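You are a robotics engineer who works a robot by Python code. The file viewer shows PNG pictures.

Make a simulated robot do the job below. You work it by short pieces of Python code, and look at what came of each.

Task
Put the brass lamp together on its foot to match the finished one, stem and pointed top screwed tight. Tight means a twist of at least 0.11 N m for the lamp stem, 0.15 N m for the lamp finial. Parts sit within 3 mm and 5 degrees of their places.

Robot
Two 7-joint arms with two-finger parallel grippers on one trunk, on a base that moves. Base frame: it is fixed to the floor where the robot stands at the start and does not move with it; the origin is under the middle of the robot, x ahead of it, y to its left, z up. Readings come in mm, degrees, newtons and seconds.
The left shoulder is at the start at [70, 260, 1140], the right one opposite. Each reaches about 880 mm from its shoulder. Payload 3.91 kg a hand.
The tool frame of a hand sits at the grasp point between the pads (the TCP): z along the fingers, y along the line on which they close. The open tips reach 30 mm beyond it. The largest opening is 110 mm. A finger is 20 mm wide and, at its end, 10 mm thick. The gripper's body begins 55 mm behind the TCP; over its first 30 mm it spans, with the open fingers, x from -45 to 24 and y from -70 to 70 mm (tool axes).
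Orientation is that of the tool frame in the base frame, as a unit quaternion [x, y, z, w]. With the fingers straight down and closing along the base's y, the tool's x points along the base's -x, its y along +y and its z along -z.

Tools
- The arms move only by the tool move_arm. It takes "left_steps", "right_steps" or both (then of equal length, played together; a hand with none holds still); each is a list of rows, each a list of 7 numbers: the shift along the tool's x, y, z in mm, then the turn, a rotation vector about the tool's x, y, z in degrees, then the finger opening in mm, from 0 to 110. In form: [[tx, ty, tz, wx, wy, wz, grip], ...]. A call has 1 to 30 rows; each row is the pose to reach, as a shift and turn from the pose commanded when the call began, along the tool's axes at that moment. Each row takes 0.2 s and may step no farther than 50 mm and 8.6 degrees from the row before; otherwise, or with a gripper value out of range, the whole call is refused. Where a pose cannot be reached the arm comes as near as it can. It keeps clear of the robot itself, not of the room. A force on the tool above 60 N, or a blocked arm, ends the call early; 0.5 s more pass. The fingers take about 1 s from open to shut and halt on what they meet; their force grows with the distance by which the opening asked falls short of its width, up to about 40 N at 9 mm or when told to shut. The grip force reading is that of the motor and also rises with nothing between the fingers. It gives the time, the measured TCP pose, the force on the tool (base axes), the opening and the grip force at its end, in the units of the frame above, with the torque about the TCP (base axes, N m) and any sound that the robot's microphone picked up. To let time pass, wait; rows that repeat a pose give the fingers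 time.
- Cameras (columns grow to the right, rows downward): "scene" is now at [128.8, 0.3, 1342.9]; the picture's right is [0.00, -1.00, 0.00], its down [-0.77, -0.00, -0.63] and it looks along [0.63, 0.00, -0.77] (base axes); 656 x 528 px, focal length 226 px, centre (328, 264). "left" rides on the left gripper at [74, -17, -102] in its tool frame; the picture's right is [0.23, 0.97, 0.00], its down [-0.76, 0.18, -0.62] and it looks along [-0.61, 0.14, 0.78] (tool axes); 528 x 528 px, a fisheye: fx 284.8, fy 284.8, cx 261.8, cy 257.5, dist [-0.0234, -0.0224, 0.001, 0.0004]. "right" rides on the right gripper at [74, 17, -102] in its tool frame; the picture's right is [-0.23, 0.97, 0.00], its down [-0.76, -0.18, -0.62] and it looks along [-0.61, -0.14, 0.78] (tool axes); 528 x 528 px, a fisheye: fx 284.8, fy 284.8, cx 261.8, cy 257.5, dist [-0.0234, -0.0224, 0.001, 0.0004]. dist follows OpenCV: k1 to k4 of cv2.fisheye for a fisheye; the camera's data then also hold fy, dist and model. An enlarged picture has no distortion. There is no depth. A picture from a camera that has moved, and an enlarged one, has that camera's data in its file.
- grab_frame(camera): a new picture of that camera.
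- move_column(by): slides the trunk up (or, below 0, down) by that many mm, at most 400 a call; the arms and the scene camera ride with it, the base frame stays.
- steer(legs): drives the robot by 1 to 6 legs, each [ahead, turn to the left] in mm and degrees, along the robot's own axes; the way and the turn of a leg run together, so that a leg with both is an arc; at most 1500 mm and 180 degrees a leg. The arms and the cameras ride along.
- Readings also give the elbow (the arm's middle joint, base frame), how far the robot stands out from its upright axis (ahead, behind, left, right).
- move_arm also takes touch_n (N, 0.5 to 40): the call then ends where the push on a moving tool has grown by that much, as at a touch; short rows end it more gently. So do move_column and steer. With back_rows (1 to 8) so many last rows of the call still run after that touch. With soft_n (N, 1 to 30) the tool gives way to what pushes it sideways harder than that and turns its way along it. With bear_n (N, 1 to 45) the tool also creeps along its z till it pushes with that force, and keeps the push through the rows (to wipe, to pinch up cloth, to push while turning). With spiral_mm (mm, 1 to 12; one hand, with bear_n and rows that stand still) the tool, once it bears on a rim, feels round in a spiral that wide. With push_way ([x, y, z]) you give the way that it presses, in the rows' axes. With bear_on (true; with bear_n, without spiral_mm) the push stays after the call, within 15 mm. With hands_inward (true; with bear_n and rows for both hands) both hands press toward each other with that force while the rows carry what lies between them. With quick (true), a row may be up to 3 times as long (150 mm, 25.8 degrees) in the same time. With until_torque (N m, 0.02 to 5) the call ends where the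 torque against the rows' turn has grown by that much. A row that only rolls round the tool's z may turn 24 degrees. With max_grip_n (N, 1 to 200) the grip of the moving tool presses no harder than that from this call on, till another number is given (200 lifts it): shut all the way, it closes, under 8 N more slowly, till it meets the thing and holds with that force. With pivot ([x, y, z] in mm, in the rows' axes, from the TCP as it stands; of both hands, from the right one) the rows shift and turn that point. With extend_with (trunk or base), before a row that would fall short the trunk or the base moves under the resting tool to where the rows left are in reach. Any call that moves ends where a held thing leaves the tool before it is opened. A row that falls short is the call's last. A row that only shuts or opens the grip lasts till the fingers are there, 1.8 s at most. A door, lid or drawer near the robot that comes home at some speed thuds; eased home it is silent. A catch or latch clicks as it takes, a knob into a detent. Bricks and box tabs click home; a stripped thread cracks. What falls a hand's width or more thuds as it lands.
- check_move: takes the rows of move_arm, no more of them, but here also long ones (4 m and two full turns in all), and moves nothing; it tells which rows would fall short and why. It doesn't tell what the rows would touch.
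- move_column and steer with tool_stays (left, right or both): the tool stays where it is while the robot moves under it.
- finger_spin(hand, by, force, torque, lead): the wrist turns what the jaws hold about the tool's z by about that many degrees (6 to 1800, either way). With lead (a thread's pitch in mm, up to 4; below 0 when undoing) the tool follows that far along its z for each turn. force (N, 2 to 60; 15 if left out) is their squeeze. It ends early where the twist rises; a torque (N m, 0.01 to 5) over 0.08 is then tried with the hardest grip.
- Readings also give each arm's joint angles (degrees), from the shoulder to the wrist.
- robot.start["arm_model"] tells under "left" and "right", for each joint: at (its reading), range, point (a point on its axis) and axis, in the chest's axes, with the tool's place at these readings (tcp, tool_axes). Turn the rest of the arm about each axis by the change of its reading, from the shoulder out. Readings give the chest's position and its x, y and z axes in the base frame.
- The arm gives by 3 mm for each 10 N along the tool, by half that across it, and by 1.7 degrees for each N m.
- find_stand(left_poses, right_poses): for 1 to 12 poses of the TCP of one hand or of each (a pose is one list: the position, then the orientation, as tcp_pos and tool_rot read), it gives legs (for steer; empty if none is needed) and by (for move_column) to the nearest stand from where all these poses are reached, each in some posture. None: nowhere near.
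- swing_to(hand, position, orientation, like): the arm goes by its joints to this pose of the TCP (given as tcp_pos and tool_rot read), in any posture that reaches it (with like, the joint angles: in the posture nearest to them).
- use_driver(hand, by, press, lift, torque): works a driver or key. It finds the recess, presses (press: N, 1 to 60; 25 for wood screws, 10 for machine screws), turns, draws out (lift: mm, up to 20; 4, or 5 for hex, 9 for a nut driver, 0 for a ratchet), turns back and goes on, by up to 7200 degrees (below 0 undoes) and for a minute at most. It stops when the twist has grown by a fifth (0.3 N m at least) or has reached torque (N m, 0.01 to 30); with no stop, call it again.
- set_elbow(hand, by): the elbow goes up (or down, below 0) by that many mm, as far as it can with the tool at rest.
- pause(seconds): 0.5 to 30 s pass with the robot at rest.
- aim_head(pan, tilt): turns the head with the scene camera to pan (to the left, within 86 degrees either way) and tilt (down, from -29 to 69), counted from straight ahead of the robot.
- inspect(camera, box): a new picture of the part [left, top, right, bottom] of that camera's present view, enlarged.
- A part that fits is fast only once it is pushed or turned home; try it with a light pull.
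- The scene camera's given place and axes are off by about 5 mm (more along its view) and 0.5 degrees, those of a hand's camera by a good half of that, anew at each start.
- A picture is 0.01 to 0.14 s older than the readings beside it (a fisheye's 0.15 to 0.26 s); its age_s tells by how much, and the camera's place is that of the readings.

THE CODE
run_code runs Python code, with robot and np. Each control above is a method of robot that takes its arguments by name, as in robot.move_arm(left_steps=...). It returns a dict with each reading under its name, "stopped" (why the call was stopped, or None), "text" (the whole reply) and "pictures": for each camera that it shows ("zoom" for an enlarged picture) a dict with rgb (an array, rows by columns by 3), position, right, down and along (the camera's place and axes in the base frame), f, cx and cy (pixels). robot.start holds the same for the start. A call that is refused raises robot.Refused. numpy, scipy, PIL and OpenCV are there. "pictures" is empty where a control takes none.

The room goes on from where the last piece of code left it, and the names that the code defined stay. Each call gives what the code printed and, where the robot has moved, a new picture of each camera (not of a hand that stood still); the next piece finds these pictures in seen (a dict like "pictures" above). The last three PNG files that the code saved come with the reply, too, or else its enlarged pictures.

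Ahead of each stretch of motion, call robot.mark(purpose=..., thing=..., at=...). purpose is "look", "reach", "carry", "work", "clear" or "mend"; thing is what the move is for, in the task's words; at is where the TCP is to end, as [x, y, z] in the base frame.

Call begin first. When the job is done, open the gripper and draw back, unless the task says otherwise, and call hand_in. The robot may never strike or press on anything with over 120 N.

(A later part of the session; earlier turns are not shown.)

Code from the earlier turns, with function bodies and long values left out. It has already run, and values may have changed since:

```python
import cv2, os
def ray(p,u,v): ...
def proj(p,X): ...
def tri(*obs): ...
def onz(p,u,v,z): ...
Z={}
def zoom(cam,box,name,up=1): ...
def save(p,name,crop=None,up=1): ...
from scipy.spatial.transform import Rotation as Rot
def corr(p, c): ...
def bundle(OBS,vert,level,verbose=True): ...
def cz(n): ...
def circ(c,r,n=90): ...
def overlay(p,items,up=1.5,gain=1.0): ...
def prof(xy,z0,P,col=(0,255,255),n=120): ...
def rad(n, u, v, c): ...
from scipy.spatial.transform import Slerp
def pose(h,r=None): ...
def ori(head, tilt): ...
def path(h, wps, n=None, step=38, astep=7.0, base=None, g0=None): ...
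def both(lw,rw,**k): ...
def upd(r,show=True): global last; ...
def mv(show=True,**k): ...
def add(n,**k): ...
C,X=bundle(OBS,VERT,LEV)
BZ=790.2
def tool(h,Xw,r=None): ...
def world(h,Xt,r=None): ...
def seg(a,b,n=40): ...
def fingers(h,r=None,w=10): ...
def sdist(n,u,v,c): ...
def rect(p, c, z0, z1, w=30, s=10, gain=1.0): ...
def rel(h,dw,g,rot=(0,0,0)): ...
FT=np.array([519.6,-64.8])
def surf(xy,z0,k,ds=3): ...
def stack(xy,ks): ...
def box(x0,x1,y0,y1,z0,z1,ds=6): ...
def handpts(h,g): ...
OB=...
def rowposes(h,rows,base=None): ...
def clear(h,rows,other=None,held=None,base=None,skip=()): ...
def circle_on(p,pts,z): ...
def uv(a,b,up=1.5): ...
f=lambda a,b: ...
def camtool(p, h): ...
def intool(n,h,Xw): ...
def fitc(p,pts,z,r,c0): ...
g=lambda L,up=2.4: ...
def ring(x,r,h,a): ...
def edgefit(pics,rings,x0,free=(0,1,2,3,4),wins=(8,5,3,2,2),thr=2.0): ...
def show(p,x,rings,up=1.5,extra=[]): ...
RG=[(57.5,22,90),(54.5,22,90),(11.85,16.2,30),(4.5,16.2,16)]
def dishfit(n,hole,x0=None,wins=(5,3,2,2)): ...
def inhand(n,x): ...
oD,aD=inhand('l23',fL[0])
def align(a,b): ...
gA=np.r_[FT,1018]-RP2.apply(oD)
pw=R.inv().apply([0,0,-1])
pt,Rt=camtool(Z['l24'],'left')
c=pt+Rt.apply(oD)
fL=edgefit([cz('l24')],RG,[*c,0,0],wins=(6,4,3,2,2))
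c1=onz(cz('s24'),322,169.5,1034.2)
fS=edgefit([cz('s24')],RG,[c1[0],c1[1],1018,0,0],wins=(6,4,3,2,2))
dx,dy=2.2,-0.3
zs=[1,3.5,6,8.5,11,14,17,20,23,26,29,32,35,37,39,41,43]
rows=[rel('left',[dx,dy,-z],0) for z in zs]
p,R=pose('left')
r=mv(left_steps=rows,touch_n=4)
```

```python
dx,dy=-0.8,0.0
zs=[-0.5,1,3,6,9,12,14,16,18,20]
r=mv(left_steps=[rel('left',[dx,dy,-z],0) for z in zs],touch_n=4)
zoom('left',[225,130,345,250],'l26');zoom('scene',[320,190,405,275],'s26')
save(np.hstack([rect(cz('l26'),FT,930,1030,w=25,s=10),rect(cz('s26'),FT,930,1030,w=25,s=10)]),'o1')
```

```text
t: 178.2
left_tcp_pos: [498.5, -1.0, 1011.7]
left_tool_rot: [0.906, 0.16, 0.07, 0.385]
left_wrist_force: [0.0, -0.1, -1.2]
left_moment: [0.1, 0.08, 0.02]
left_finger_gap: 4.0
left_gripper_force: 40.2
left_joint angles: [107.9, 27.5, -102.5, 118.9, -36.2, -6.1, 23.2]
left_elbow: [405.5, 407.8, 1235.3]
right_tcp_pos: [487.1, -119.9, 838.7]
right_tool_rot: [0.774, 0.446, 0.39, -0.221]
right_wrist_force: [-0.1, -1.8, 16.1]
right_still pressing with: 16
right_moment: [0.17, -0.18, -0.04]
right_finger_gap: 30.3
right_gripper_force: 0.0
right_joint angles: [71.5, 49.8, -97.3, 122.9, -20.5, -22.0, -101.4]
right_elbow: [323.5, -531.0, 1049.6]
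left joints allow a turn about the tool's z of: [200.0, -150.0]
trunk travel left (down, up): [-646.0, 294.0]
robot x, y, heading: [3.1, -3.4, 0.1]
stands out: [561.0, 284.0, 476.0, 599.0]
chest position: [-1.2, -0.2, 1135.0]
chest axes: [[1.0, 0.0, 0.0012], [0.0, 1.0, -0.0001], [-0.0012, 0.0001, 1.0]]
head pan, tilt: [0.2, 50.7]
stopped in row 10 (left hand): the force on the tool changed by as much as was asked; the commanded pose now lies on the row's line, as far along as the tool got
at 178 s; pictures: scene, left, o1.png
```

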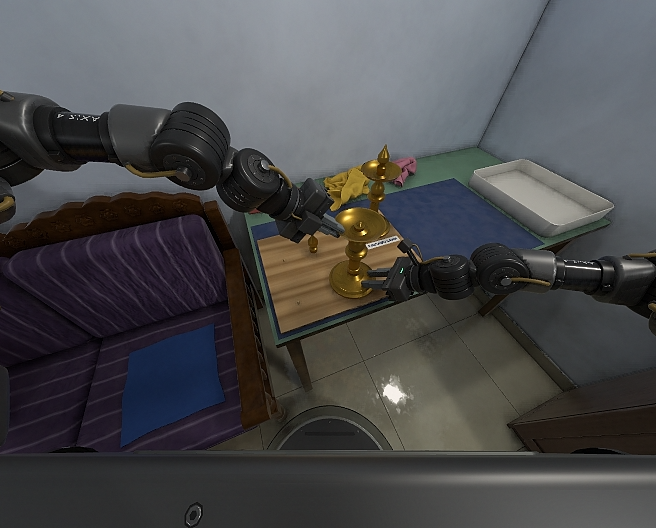

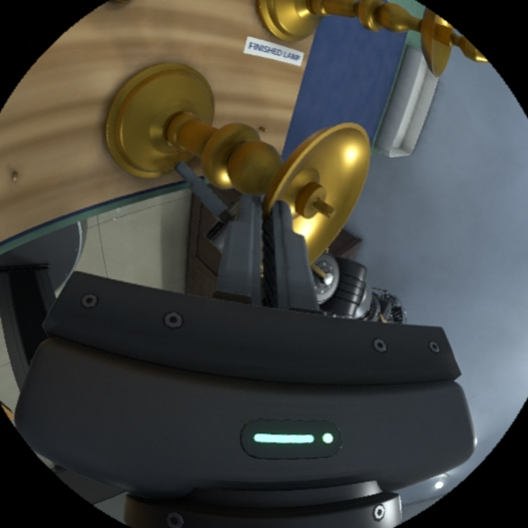

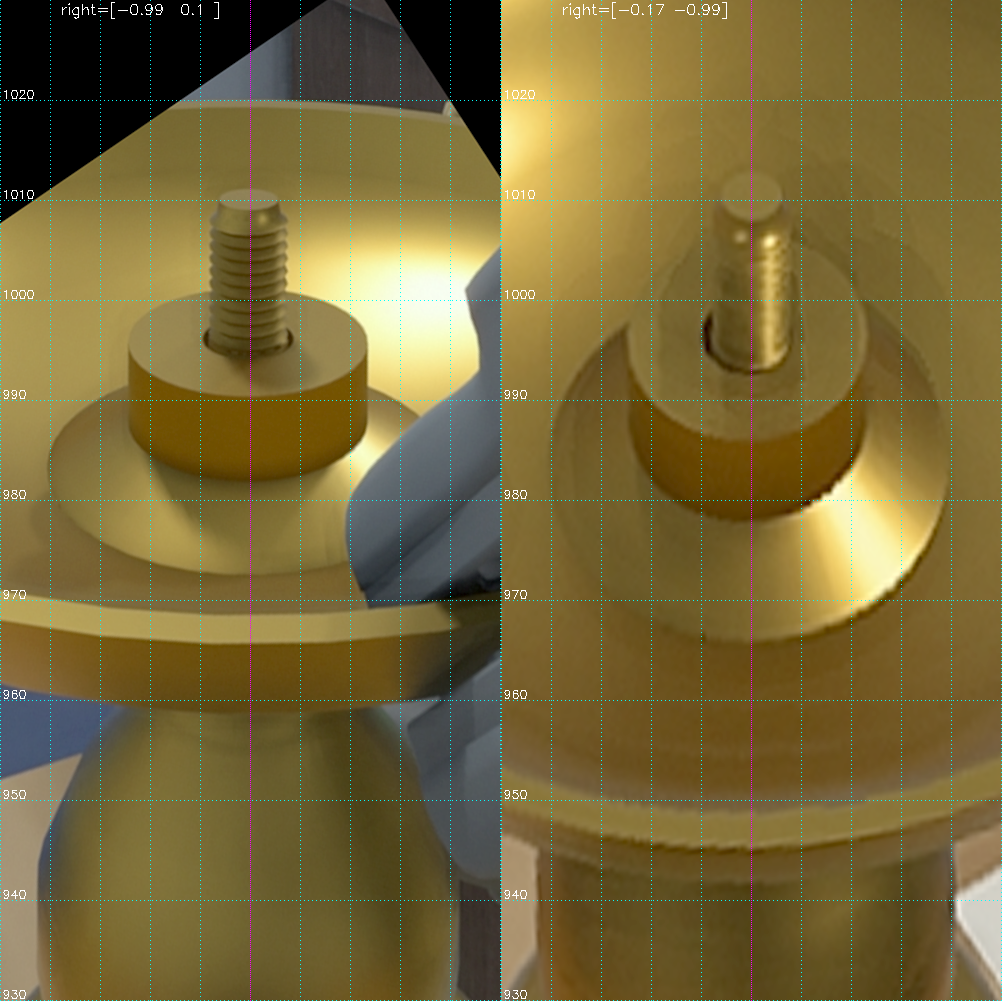

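```python
OB['lamp']=stack(FT,['foot','stem','disc','vase','dish'])
pl,Rl=pose('left');zl=Rl.apply([0,0,1])
FP=X['ftip'][:2].copy();RF=ori(95,0)
Rm=Slerp([0,1],Rot.concatenate([Rl,RF]))
lw=[(pl-24*zl,Rl,16),(pl-24*zl+[25,32,4],Rm(0.15),26),([590,75,985],Rm(0.7),46),([FP[0],FP[1],915],RF,48),([FP[0],FP[1],882],RF,48)]
rows=path('left',lw,step=26,g0=16);print(len(rows),clear('left',rows[1:]))
ck=robot.check_move(left_steps=rows)['text'];print(ck)
print(robot.check_move(left_steps=path('left',lw+[([*FP,835],RF,48),([*FP,1000],RF,0),([*FT,1062],RF,0),([*FT,1042],RF,0),([*FT,1042],ori(0,0),0)],n=30))['text'])
if ck.startswith('every'):
    robot.mark(purpose="clear",thing="dish",at=[float(a) for a in pl-24*zl])
    r=mv(left_steps=[[0,0,0,0,0,0,16]],show=False);print(r['stopped'],r['left_finger_gap'],r['left_wrist_force'])
    robot.mark(purpose="reach",thing="lamp finial",at=[float(FP[0]),float(FP[1]),882.])
    r=mv(left_steps=rows)
    zoom('left',[195,120,335,290],'l27');zoom('scene',[280,195,390,285],'s27')
```

```text
17 {'finished': (111.0, 'body', 15), 'lamp': (15.2, 'fing', 0), 'fin': (17.0, 'fing', 15), 'hand': (124.4, 'fing', 0), 'board': (61.8, 'fing', 15)}
every row is in reach
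every row is in reach
None 15.9 [0.7, 0.2, 0.7]
t: 182.5
left_tcp_pos: [631.8, 52.6, 881.9]
left_tool_rot: [0.676, 0.737, 0.001, 0.001]
left_wrist_force: [0.1, 0.6, 0.0]
left_moment: [0.01, -0.02, 0.01]
left_finger_gap: 47.7
left_gripper_force: 0.1
left_joint angles: [101.0, -5.8, -119.6, 52.7, -71.4, 27.0, 65.0]
left_elbow: [438.8, 193.3, 1193.6]
right_tcp_pos: [487.1, -119.9, 838.7]
right_tool_rot: [0.774, 0.446, 0.39, -0.221]
right_wrist_force: [0.2, -1.3, 15.6]
right_still pressing with: 16
right_moment: [0.19, -0.19, -0.02]
right_finger_gap: 30.3
right_gripper_force: 0.1
right_joint angles: [71.5, 49.8, -97.3, 122.8, -20.4, -22.0, -101.5]
right_elbow: [325.1, -528.3, 1046.2]
left joints allow a turn about the tool's z of: [260.0, -110.0]
trunk travel left (down, up): [-646.0, 294.0]
robot x, y, heading: [3.1, -3.4, 0.1]
stands out: [690.0, 284.0, 323.0, 599.0]
chest position: [-1.1, -0.3, 1135.5]
chest axes: [[1.0, 0.0, 0.0011], [0.0, 1.0, 0.0001], [-0.0011, -0.0001, 1.0]]
head pan, tilt: [0.2, 50.7]
at 183 s; pictures: scene, left, 164_zoom.png, 165_zoom.png
```

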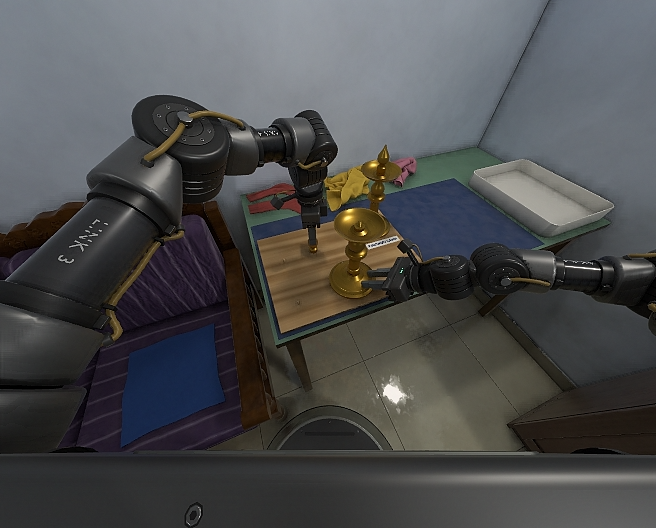

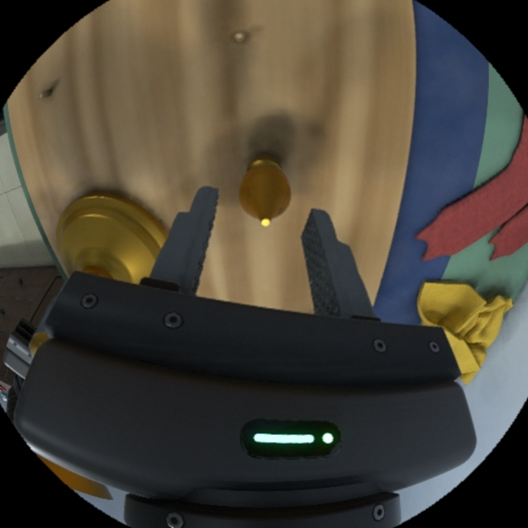

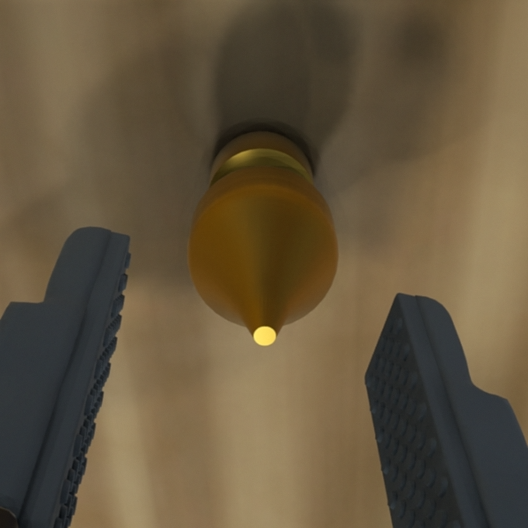

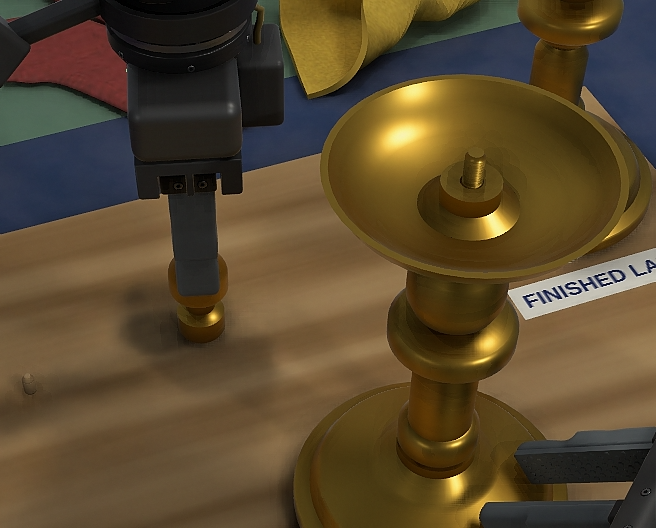

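```python
Fn=onz(cz('l27'),264.5,336,864.1);oF=intool('l27','left',Fn);print(Fn,oF.round(2))
zoom('scene',[295,215,335,262],'s27b')
save(np.hstack([rect(cz('s27b'),FP,775,885,w=25,s=9),overlay(cz('l27'),prof(Fn,BZ,[(13,0),(13,13),(16,33),(16,43),(2.2,73.9)]),up=991/528)[:991]]),'o1')
pl,Rl=pose('left');print('near finger tip, tool x=0:',sdist(cz('s27b'),*proj(cz('s27b'),world('left',[0,-34,30]))[0],FP))
```

```text
[634.4  54.6 864.1] [ 2.5   0.78 18.01]
near finger tip, tool x=0: (0.28, 814.8, array([ 0.1 , -0.99]))
at 183 s; pictures: o1.png
```

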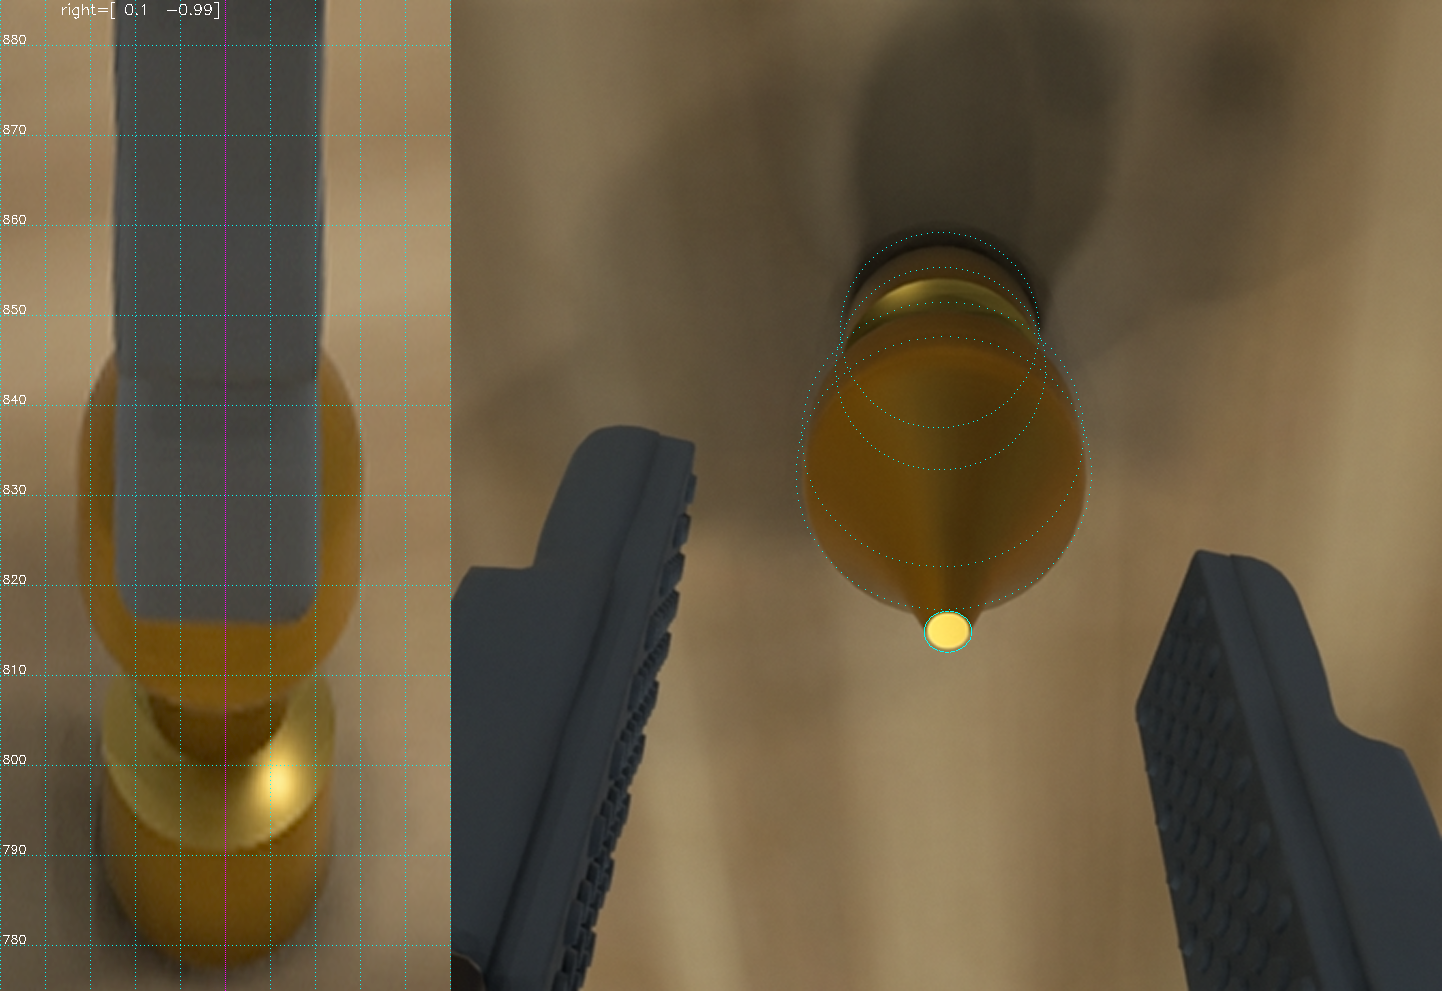

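```python
sh=np.array([0.3,0.8,47.0])
rows=[[float(sh[0]),float(sh[1]),float(sh[2]*a),0,0,0,g] for a,g in ((0.25,46),(0.6,44),(0.87,42),(1,40))]
robot.mark(purpose="reach",thing="lamp finial",at=[float(a) for a in world('left',sh)])
r=mv(left_steps=rows,show=False);print(r['stopped'],r['left_tcp_pos'],r['left_wrist_force'])
zoom('left',[205,170,335,310],'l28');zoom('scene',[295,220,335,262],'s28')
save(np.hstack([rect(cz('s28'),FP,775,885,w=25,s=9),cv2.resize(Z['l28']['rgb'],(991,991))]),'o1')
```

```text
None [632.8, 52.4, 835.7] [0.1, 0.3, 0.4]
at 184 s; pictures: scene, left, o1.png
```

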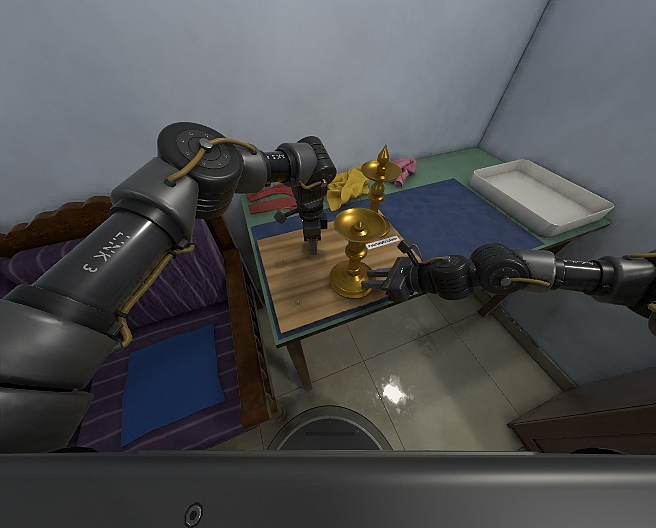

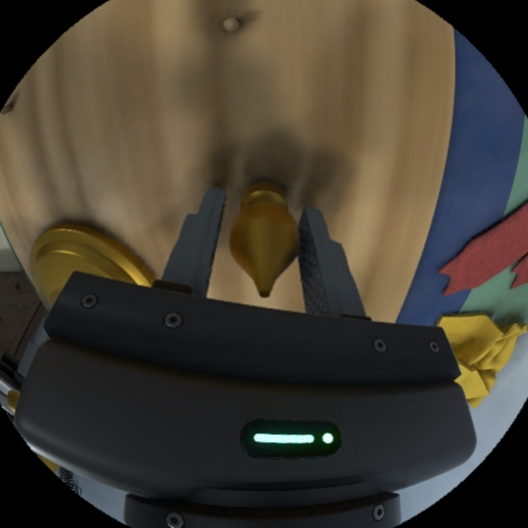

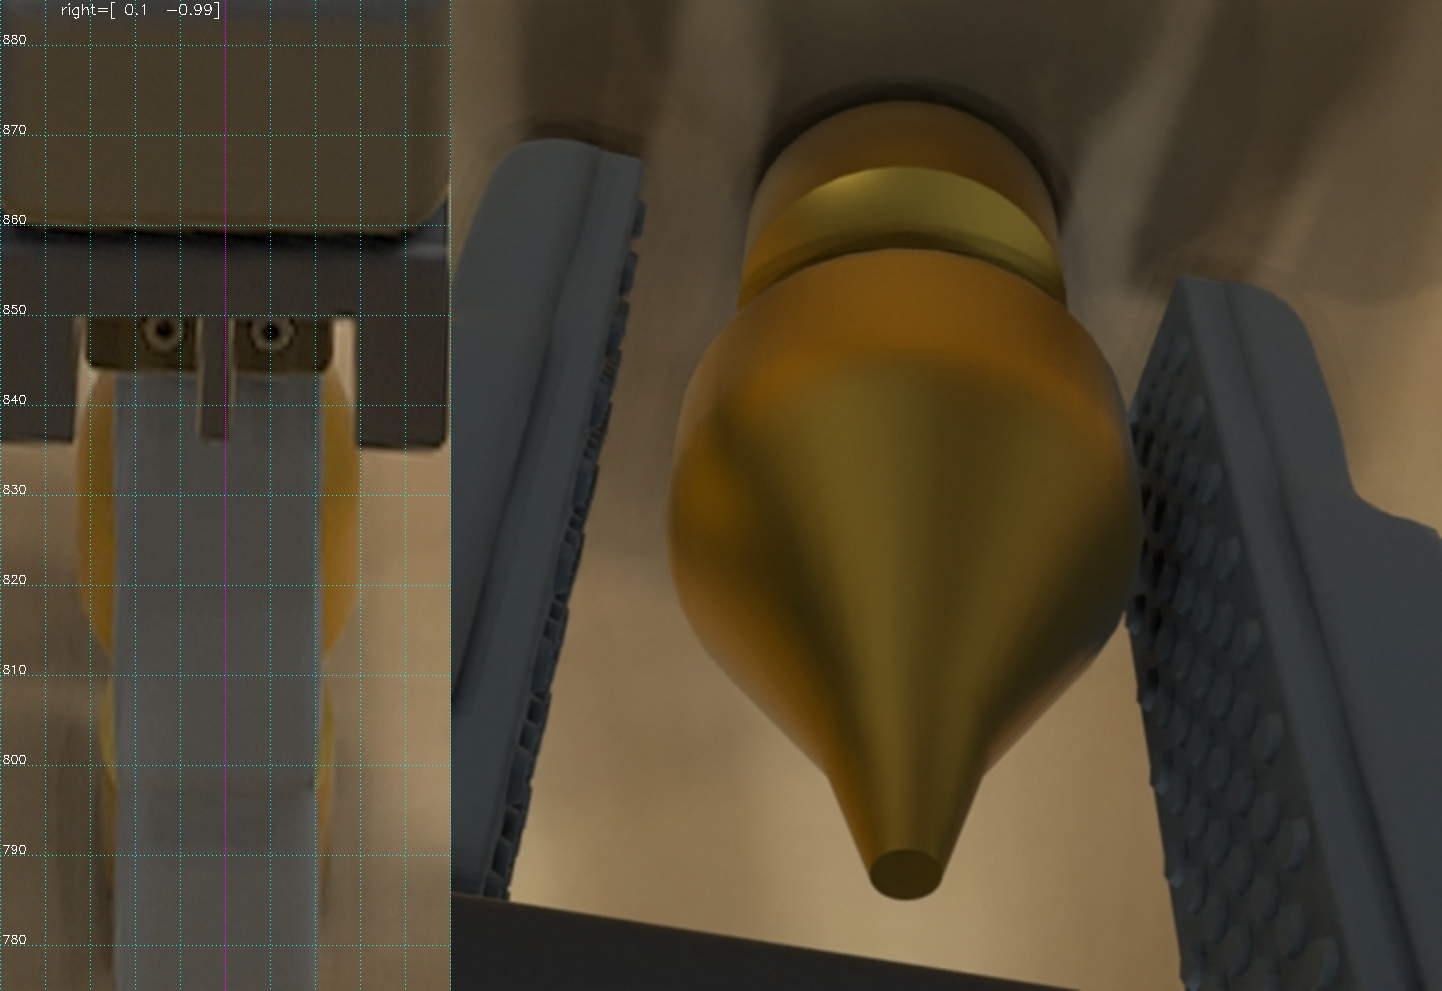

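```python
Fn=onz(cz('l28'),242.2,465.5,864.1);oF=intool('l28','left',Fn);print(oF.round(2))
dyF=float(np.clip(oF[1],-2,2))
r=mv(left_steps=[[0,dyF,0,0,0,0,36],[0,dyF,0,0,0,0,0]],show=False);print(r['stopped'],r['left_finger_gap'],r['left_gripper_force'],r['left_wrist_force'],r['left_tcp_pos'])
OB.pop('fin',None)
pl,Rl=pose('left');offF=np.array([0,0,pl[2]-BZ])
heldF=RF.inv().apply(surf([0,0],0,'fin'))+offF
gA=np.r_[FT+[0.5,-0.5],1018+offF[2]]
lw=[(pl+[0,0,22],RF,0),(pl+[-12,-10,130],RF,0),([592,12,1062],RF,0),([540,-44,1074],RF,0),(gA,RF,0)]
rows=path('left',lw,step=27,g0=0);print(len(rows),clear('left',[x[:6]+[31] for x in rows],held=heldF));ck=robot.check_move(left_steps=rows)['text'];print(ck)
if r['left_finger_gap']>27 and ck.startswith('every'):
    robot.mark(purpose="carry",thing="lamp finial",at=[float(a) for a in gA])
    r=mv(left_steps=rows)
    zoom('left',[150,70,380,300],'l29');zoom('scene',[325,180,400,255],'s29')
```

```text
[  0.33   0.41 -28.26]
None 30.7 40.1 [0.5, 0.5, 0.3] [633.3, 52.5, 835.9]
15 {'finished': (107.7, 'body', 4), 'lamp': (8.1, 'held', 14), 'hand': (72.4, 'held', 14), 'board': (13.8, 'held', 0)}
every row is in reach
t: 189.2
left_tcp_pos: [520.7, -65.5, 1062.0]
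left_tool_rot: [0.676, 0.737, 0.0, 0.0]
left_wrist_force: [-0.8, 0.3, -2.2]
left_moment: [0.01, 0.0, -0.02]
left_finger_gap: 30.7
left_gripper_force: 40.0
left_joint angles: [126.0, -14.6, -114.1, 68.4, -71.9, 44.7, 87.5]
left_elbow: [367.1, 135.9, 1336.7]
right_tcp_pos: [487.1, -119.8, 838.7]
right_tool_rot: [0.774, 0.446, 0.39, -0.221]
right_wrist_force: [-0.1, -0.8, 15.1]
right_still pressing with: 16
right_moment: [0.25, -0.18, -0.05]
right_finger_gap: 30.3
right_gripper_force: 0.7
right_joint angles: [71.5, 49.8, -97.3, 122.9, -20.5, -22.0, -101.5]
right_elbow: [323.7, -529.3, 1045.9]
left joints allow a turn about the tool's z of: [80.0, -90.0]
trunk travel left (down, up): [-646.0, 294.0]
robot x, y, heading: [3.1, -3.4, 0.1]
stands out: [579.0, 284.0, 329.0, 599.0]
chest position: [-0.5, -0.6, 1136.0]
chest axes: [[1.0, 0.0, 0.0011], [0.0, 1.0, 0.0], [-0.0011, 0.0, 1.0]]
head pan, tilt: [0.2, 50.7]
at 189 s; pictures: scene, left, 175_zoom.png, 176_zoom.png
```

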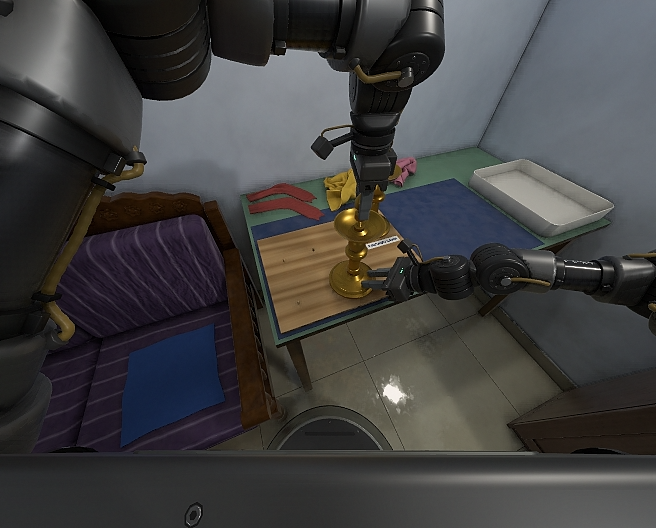

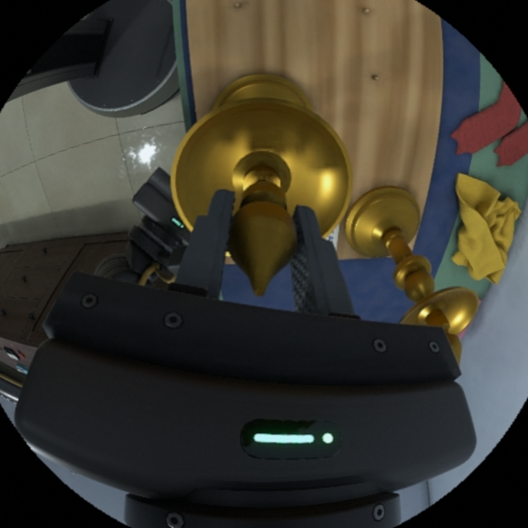

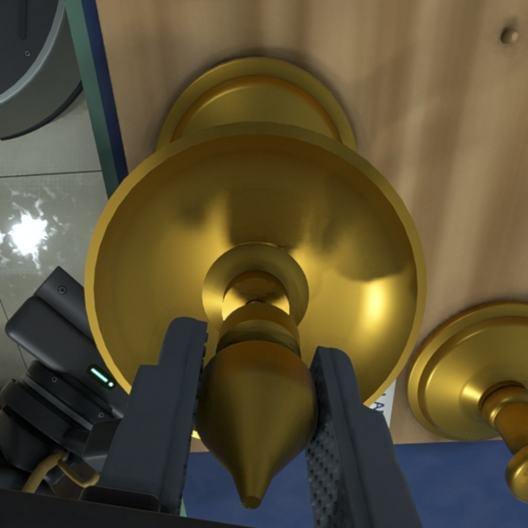

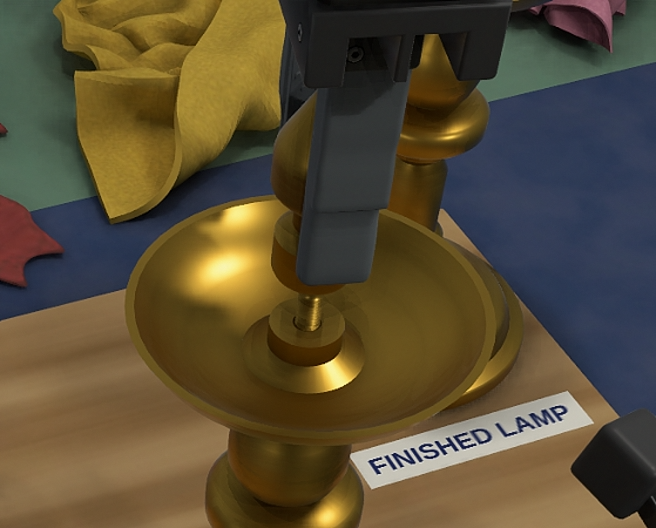

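```python
zoom('left',[205,140,325,310],'l29b');zoom('scene',[345,185,385,240],'s29b')
def rect2(p,c,z0,z1,nrm,w=25,s=10):
    a=np.arange(-w*s,w*s+1)/s;zz=np.arange(z1*s,z0*s-1,-1)/s
    A,ZZ=np.meshgrid(a,zz);P=np.stack([c[0]+A*nrm[0],c[1]+A*nrm[1],ZZ],-1).reshape(-1,3)
    uv_=proj(p,P).reshape(*A.shape,2).astype(np.float32)
    return cv2.remap(p['rgb'],uv_[...,0],uv_[...,1],cv2.INTER_CUBIC)
pt,Rt=camtool(Z['l28'],'left');pt2,Rt2=camtool(Z['l29b'],'left')
save(np.hstack([rect(cz('l28'),pt[:2],pt[2]-85,pt[2]+40,w=25,s=8),rect(cz('l29b'),pt2[:2],pt2[2]-85,pt2[2]+40,w=25,s=8)[:1001],rect(cz('s29b'),FT,pt2[2]-85,pt2[2]+40,w=25,s=8)[:1001]]),'o1')
save(np.clip(255*(Z['l29b']['rgb']/255.)**0.7,0,255).astype(np.uint8),'o2',up=2)
print(pt2)
```

```text
[ 520.99039875  -65.95202478 1063.45046801]
at 189 s; pictures: o1.png, o2.png
```

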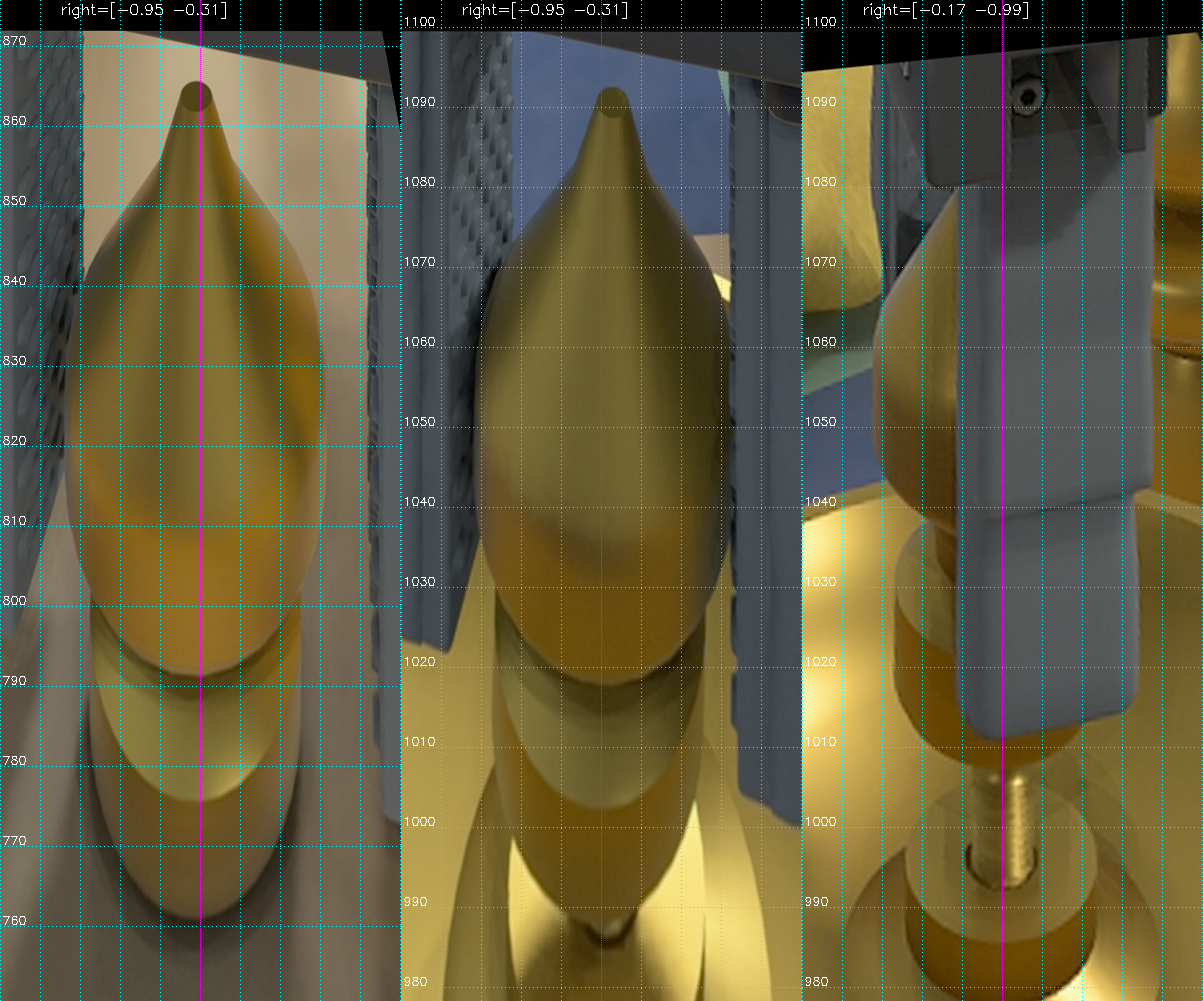

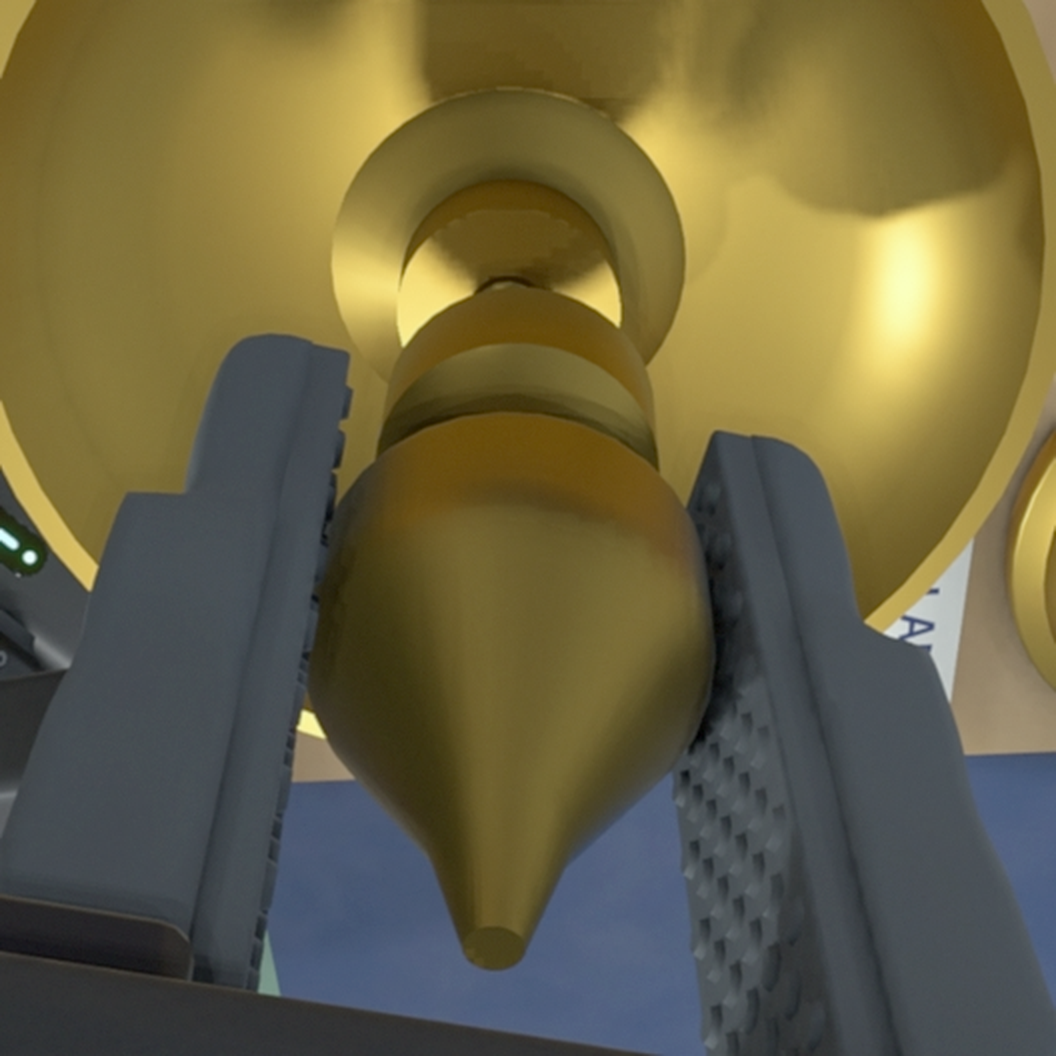

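```python
dx,dy=-1.1,-0.65
zs=[1.5,4,6.5]+list(np.arange(8,23,1.5))
p,R=pose('left')
robot.mark(purpose="carry",thing="lamp finial",at=[float(p[0]+dx),float(p[1]+dy),1046.])
r=mv(left_steps=[rel('left',[dx,dy,-z],0) for z in zs],touch_n=4)
zoom('left',[205,140,325,310],'l30');zoom('scene',[345,190,385,245],'s30');zoom('right',[130,0,310,170],'r30')
pt2,Rt2=camtool(Z['l30'],'left')
save(np.hstack([rect(cz('l30'),pt2[:2],965,1090,w=25,s=8),rect(cz('s30'),FT,965,1090,w=25,s=8)]),'o1')
```

```text
t: 191.8
left_tcp_pos: [519.9, -65.5, 1046.7]
left_tool_rot: [0.676, 0.737, -0.001, -0.001]
left_wrist_force: [2.9, -1.0, -0.9]
left_moment: [0.0, 0.08, 0.0]
left_finger_gap: 30.7
left_gripper_force: 40.0
left_joint angles: [125.1, -14.3, -114.8, 70.3, -69.5, 43.5, 89.8]
left_elbow: [370.2, 137.9, 1332.5]
right_tcp_pos: [487.1, -119.8, 838.7]
right_tool_rot: [0.774, 0.446, 0.39, -0.221]
right_wrist_force: [-0.4, -1.3, 16.4]
right_still pressing with: 16
right_moment: [0.18, -0.18, -0.03]
right_finger_gap: 30.2
right_gripper_force: 0.3
right_joint angles: [71.6, 49.9, -97.3, 123.0, -20.6, -22.0, -101.3]
right_elbow: [322.5, -529.8, 1045.0]
left joints allow a turn about the tool's z of: [90.0, -90.0]
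trunk travel left (down, up): [-645.0, 295.0]
robot x, y, heading: [3.1, -3.4, 0.1]
stands out: [579.0, 284.0, 329.0, 599.0]
chest position: [-0.8, -0.7, 1134.1]
chest axes: [[1.0, 0.0, 0.0008], [0.0, 1.0, 0.0], [-0.0008, 0.0, 1.0]]
head pan, tilt: [0.2, 50.7]
stopped in row 11 (left hand): the force on the tool changed by as much as was asked; the commanded pose now lies on the row's line, as far along as the tool got
at 192 s; pictures: scene, left, o1.png
```

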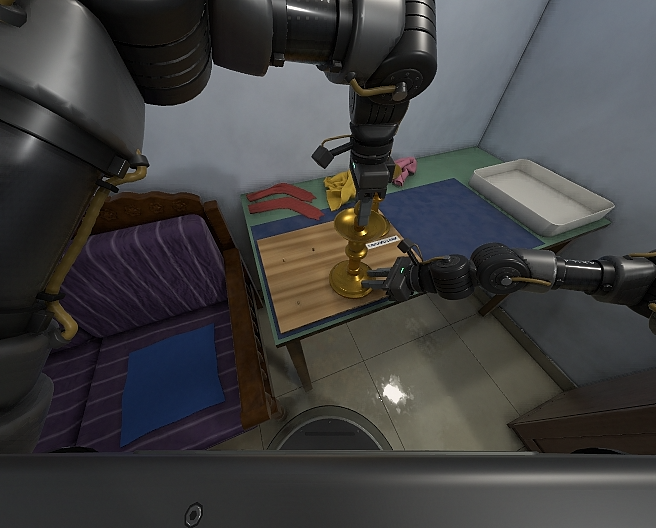

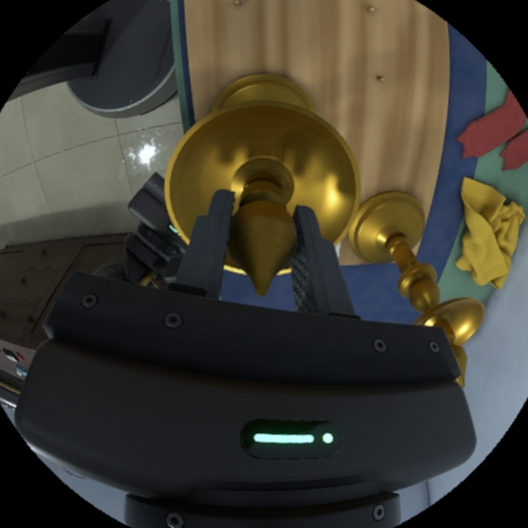

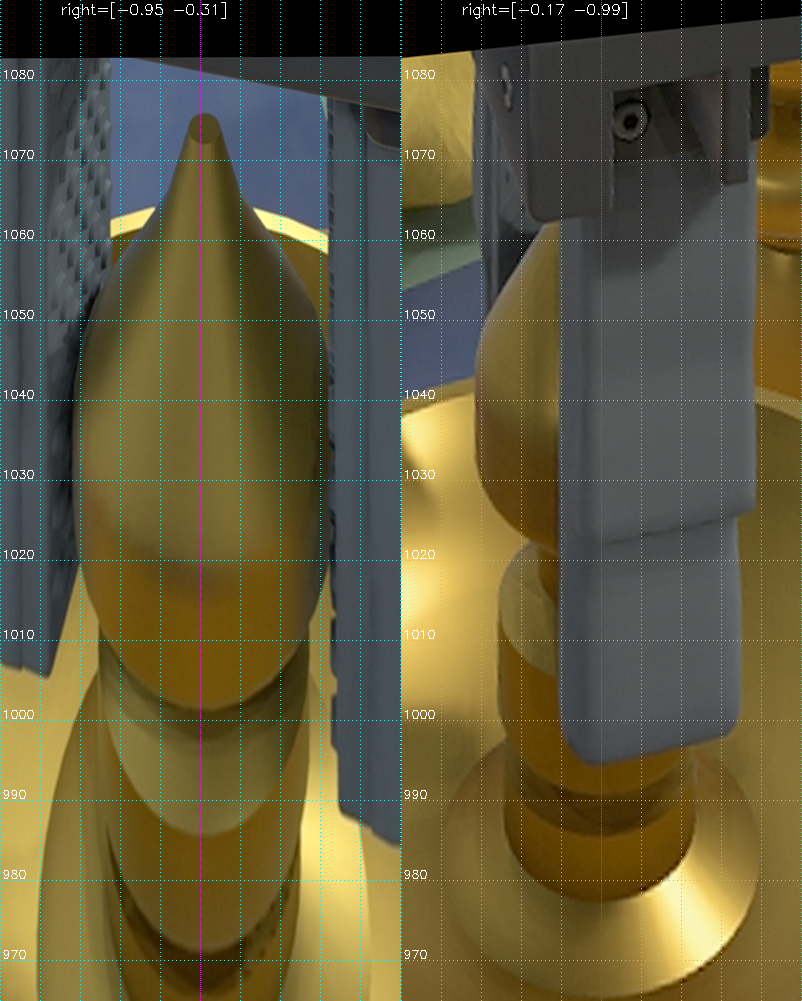

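```python
robot.mark(purpose="work",thing="lamp finial (screw tight)",at=[float(FT[0]),float(FT[1]),1041.])
r=upd(robot.finger_spin(hand="left",by=1800,force=15,torque=0.21,lead=1.25))
zoom('left',[205,140,325,310],'l31');zoom('scene',[345,190,385,245],'s31');zoom('right',[130,0,310,170],'r31')
pt2,Rt2=camtool(Z['l31'],'left')
save(np.hstack([rect(cz('l31'),pt2[:2],965,1090,w=25,s=8),rect(cz('s31'),FT,965,1090,w=25,s=8)]),'o1')
save(np.hstack([Z['r30']['rgb'],Z['r31']['rgb']]),'o2')
```

```text
t: 253.4
left_tcp_pos: [522.0, -65.4, 1045.7]
left_tool_rot: [0.977, 0.214, 0.001, 0.006]
left_wrist_force: [1.2, -0.7, 0.3]
left_mean force: [-0.27, 0.11, -0.5]
left_moment: [0.01, 0.02, -0.02]
left_finger_gap: 48.2
left_gripper_force: 0.2
left_joint angles: [124.6, -13.4, -113.9, 71.1, -69.4, 42.0, 20.1]
left_elbow: [374.6, 142.4, 1332.4]
right_tcp_pos: [487.5, -119.8, 839.1]
right_tool_rot: [0.774, 0.446, 0.39, -0.221]
right_wrist_force: [0.1, -0.1, 15.3]
right_mean force: [0.04, -0.44, 15.51]
right_still pressing with: 16
right_moment: [0.19, -0.23, -0.02]
right_finger_gap: 30.3
right_gripper_force: 0.2
right_joint angles: [71.6, 49.8, -97.3, 123.0, -20.6, -22.0, -101.3]
right_elbow: [325.3, -528.2, 1045.2]
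trunk travel left (down, up): [-645.0, 295.0]
robot x, y, heading: [3.1, -3.4, 0.1]
stands out: [606.0, 284.0, 329.0, 599.0]
chest position: [-1.3, -0.6, 1133.9]
chest axes: [[1.0, 0.0, 0.0012], [0.0, 1.0, 0.0], [-0.0012, 0.0, 1.0]]
head pan, tilt: [0.2, 50.7]
fingers rolled: 610.0
strokes: 7
at 253 s; pictures: scene, left, o1.png, o2.png
```

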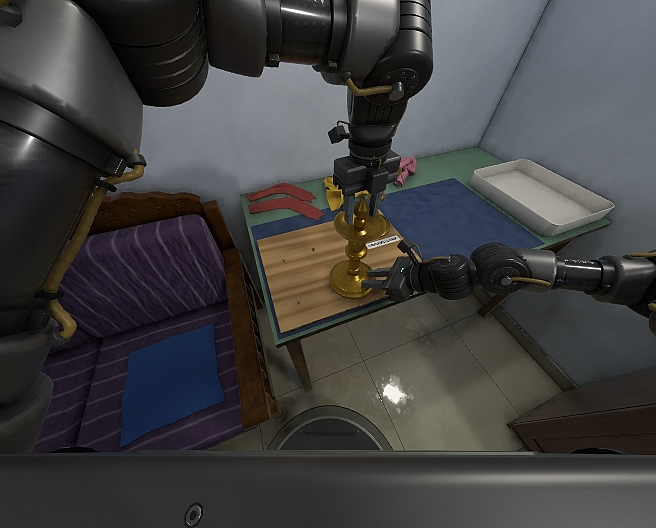

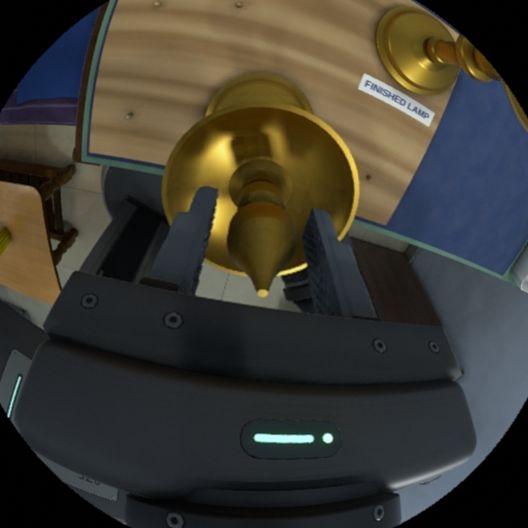

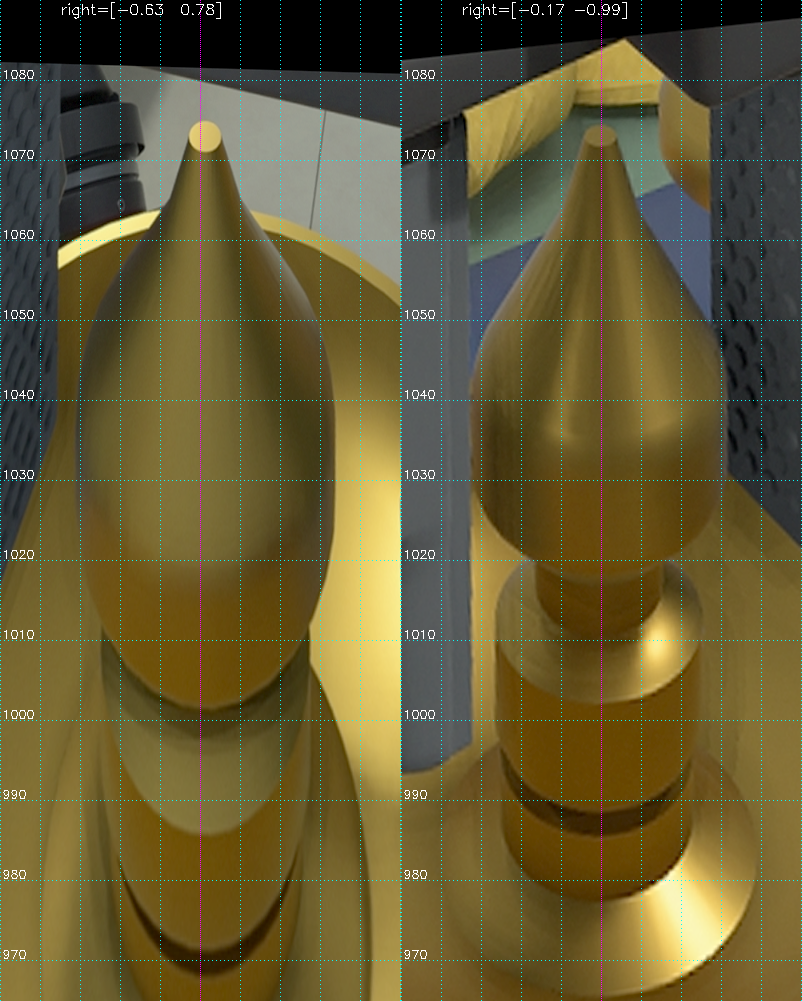

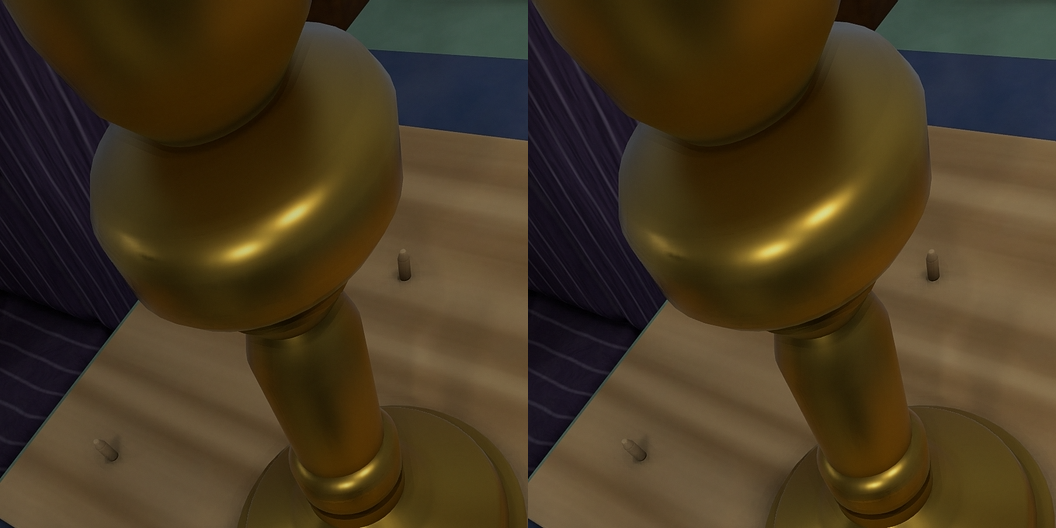

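```python
r=upd(robot.finger_spin(hand="left",by=1400,force=15,torque=0.21,lead=1.25))
zoom('left',[205,140,325,310],'l32');zoom('scene',[345,190,385,245],'s32');zoom('right',[130,0,310,170],'r32')
pt2,Rt2=camtool(Z['l32'],'left')
save(np.hstack([rect(cz('l32'),pt2[:2],965,1090,w=25,s=8),rect(cz('s32'),FT,965,1090,w=25,s=8)]),'o1')
```

```text
t: 329.0
left_tcp_pos: [519.7, -64.0, 1042.3]
left_tool_rot: [0.564, 0.826, 0.001, 0.007]
left_wrist_force: [0.3, -0.7, -0.4]
left_mean force: [0.02, -0.25, 0.0]
left_moment: [0.0, 0.02, -0.03]
left_finger_gap: 48.1
left_gripper_force: 0.1
left_joint angles: [118.5, -12.6, -102.8, 67.3, -82.9, 32.2, 100.3]
left_elbow: [389.8, 146.5, 1301.4]
right_tcp_pos: [487.5, -119.7, 839.1]
right_tool_rot: [0.774, 0.447, 0.39, -0.222]
right_wrist_force: [0.4, -0.3, 16.3]
right_mean force: [-0.21, -0.35, 15.4]
right_still pressing with: 16
right_moment: [0.23, -0.19, -0.02]
right_finger_gap: 30.3
right_gripper_force: 0.1
right_joint angles: [71.6, 49.8, -97.3, 123.0, -20.6, -22.0, -101.3]
right_elbow: [325.3, -528.2, 1045.2]
trunk travel left (down, up): [-645.0, 295.0]
robot x, y, heading: [3.1, -3.4, 0.1]
stands out: [580.0, 284.0, 328.0, 599.0]
chest position: [-1.3, -0.6, 1133.8]
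chest axes: [[1.0, 0.0, 0.0012], [0.0, 1.0, -0.0001], [-0.0012, 0.0001, 1.0]]
head pan, tilt: [0.2, 50.7]
fingers rolled: 838.0
strokes: 8
stopped: the twist at the wrist rose to the torque asked for
at 329 s; pictures: scene, left, o1.png
```

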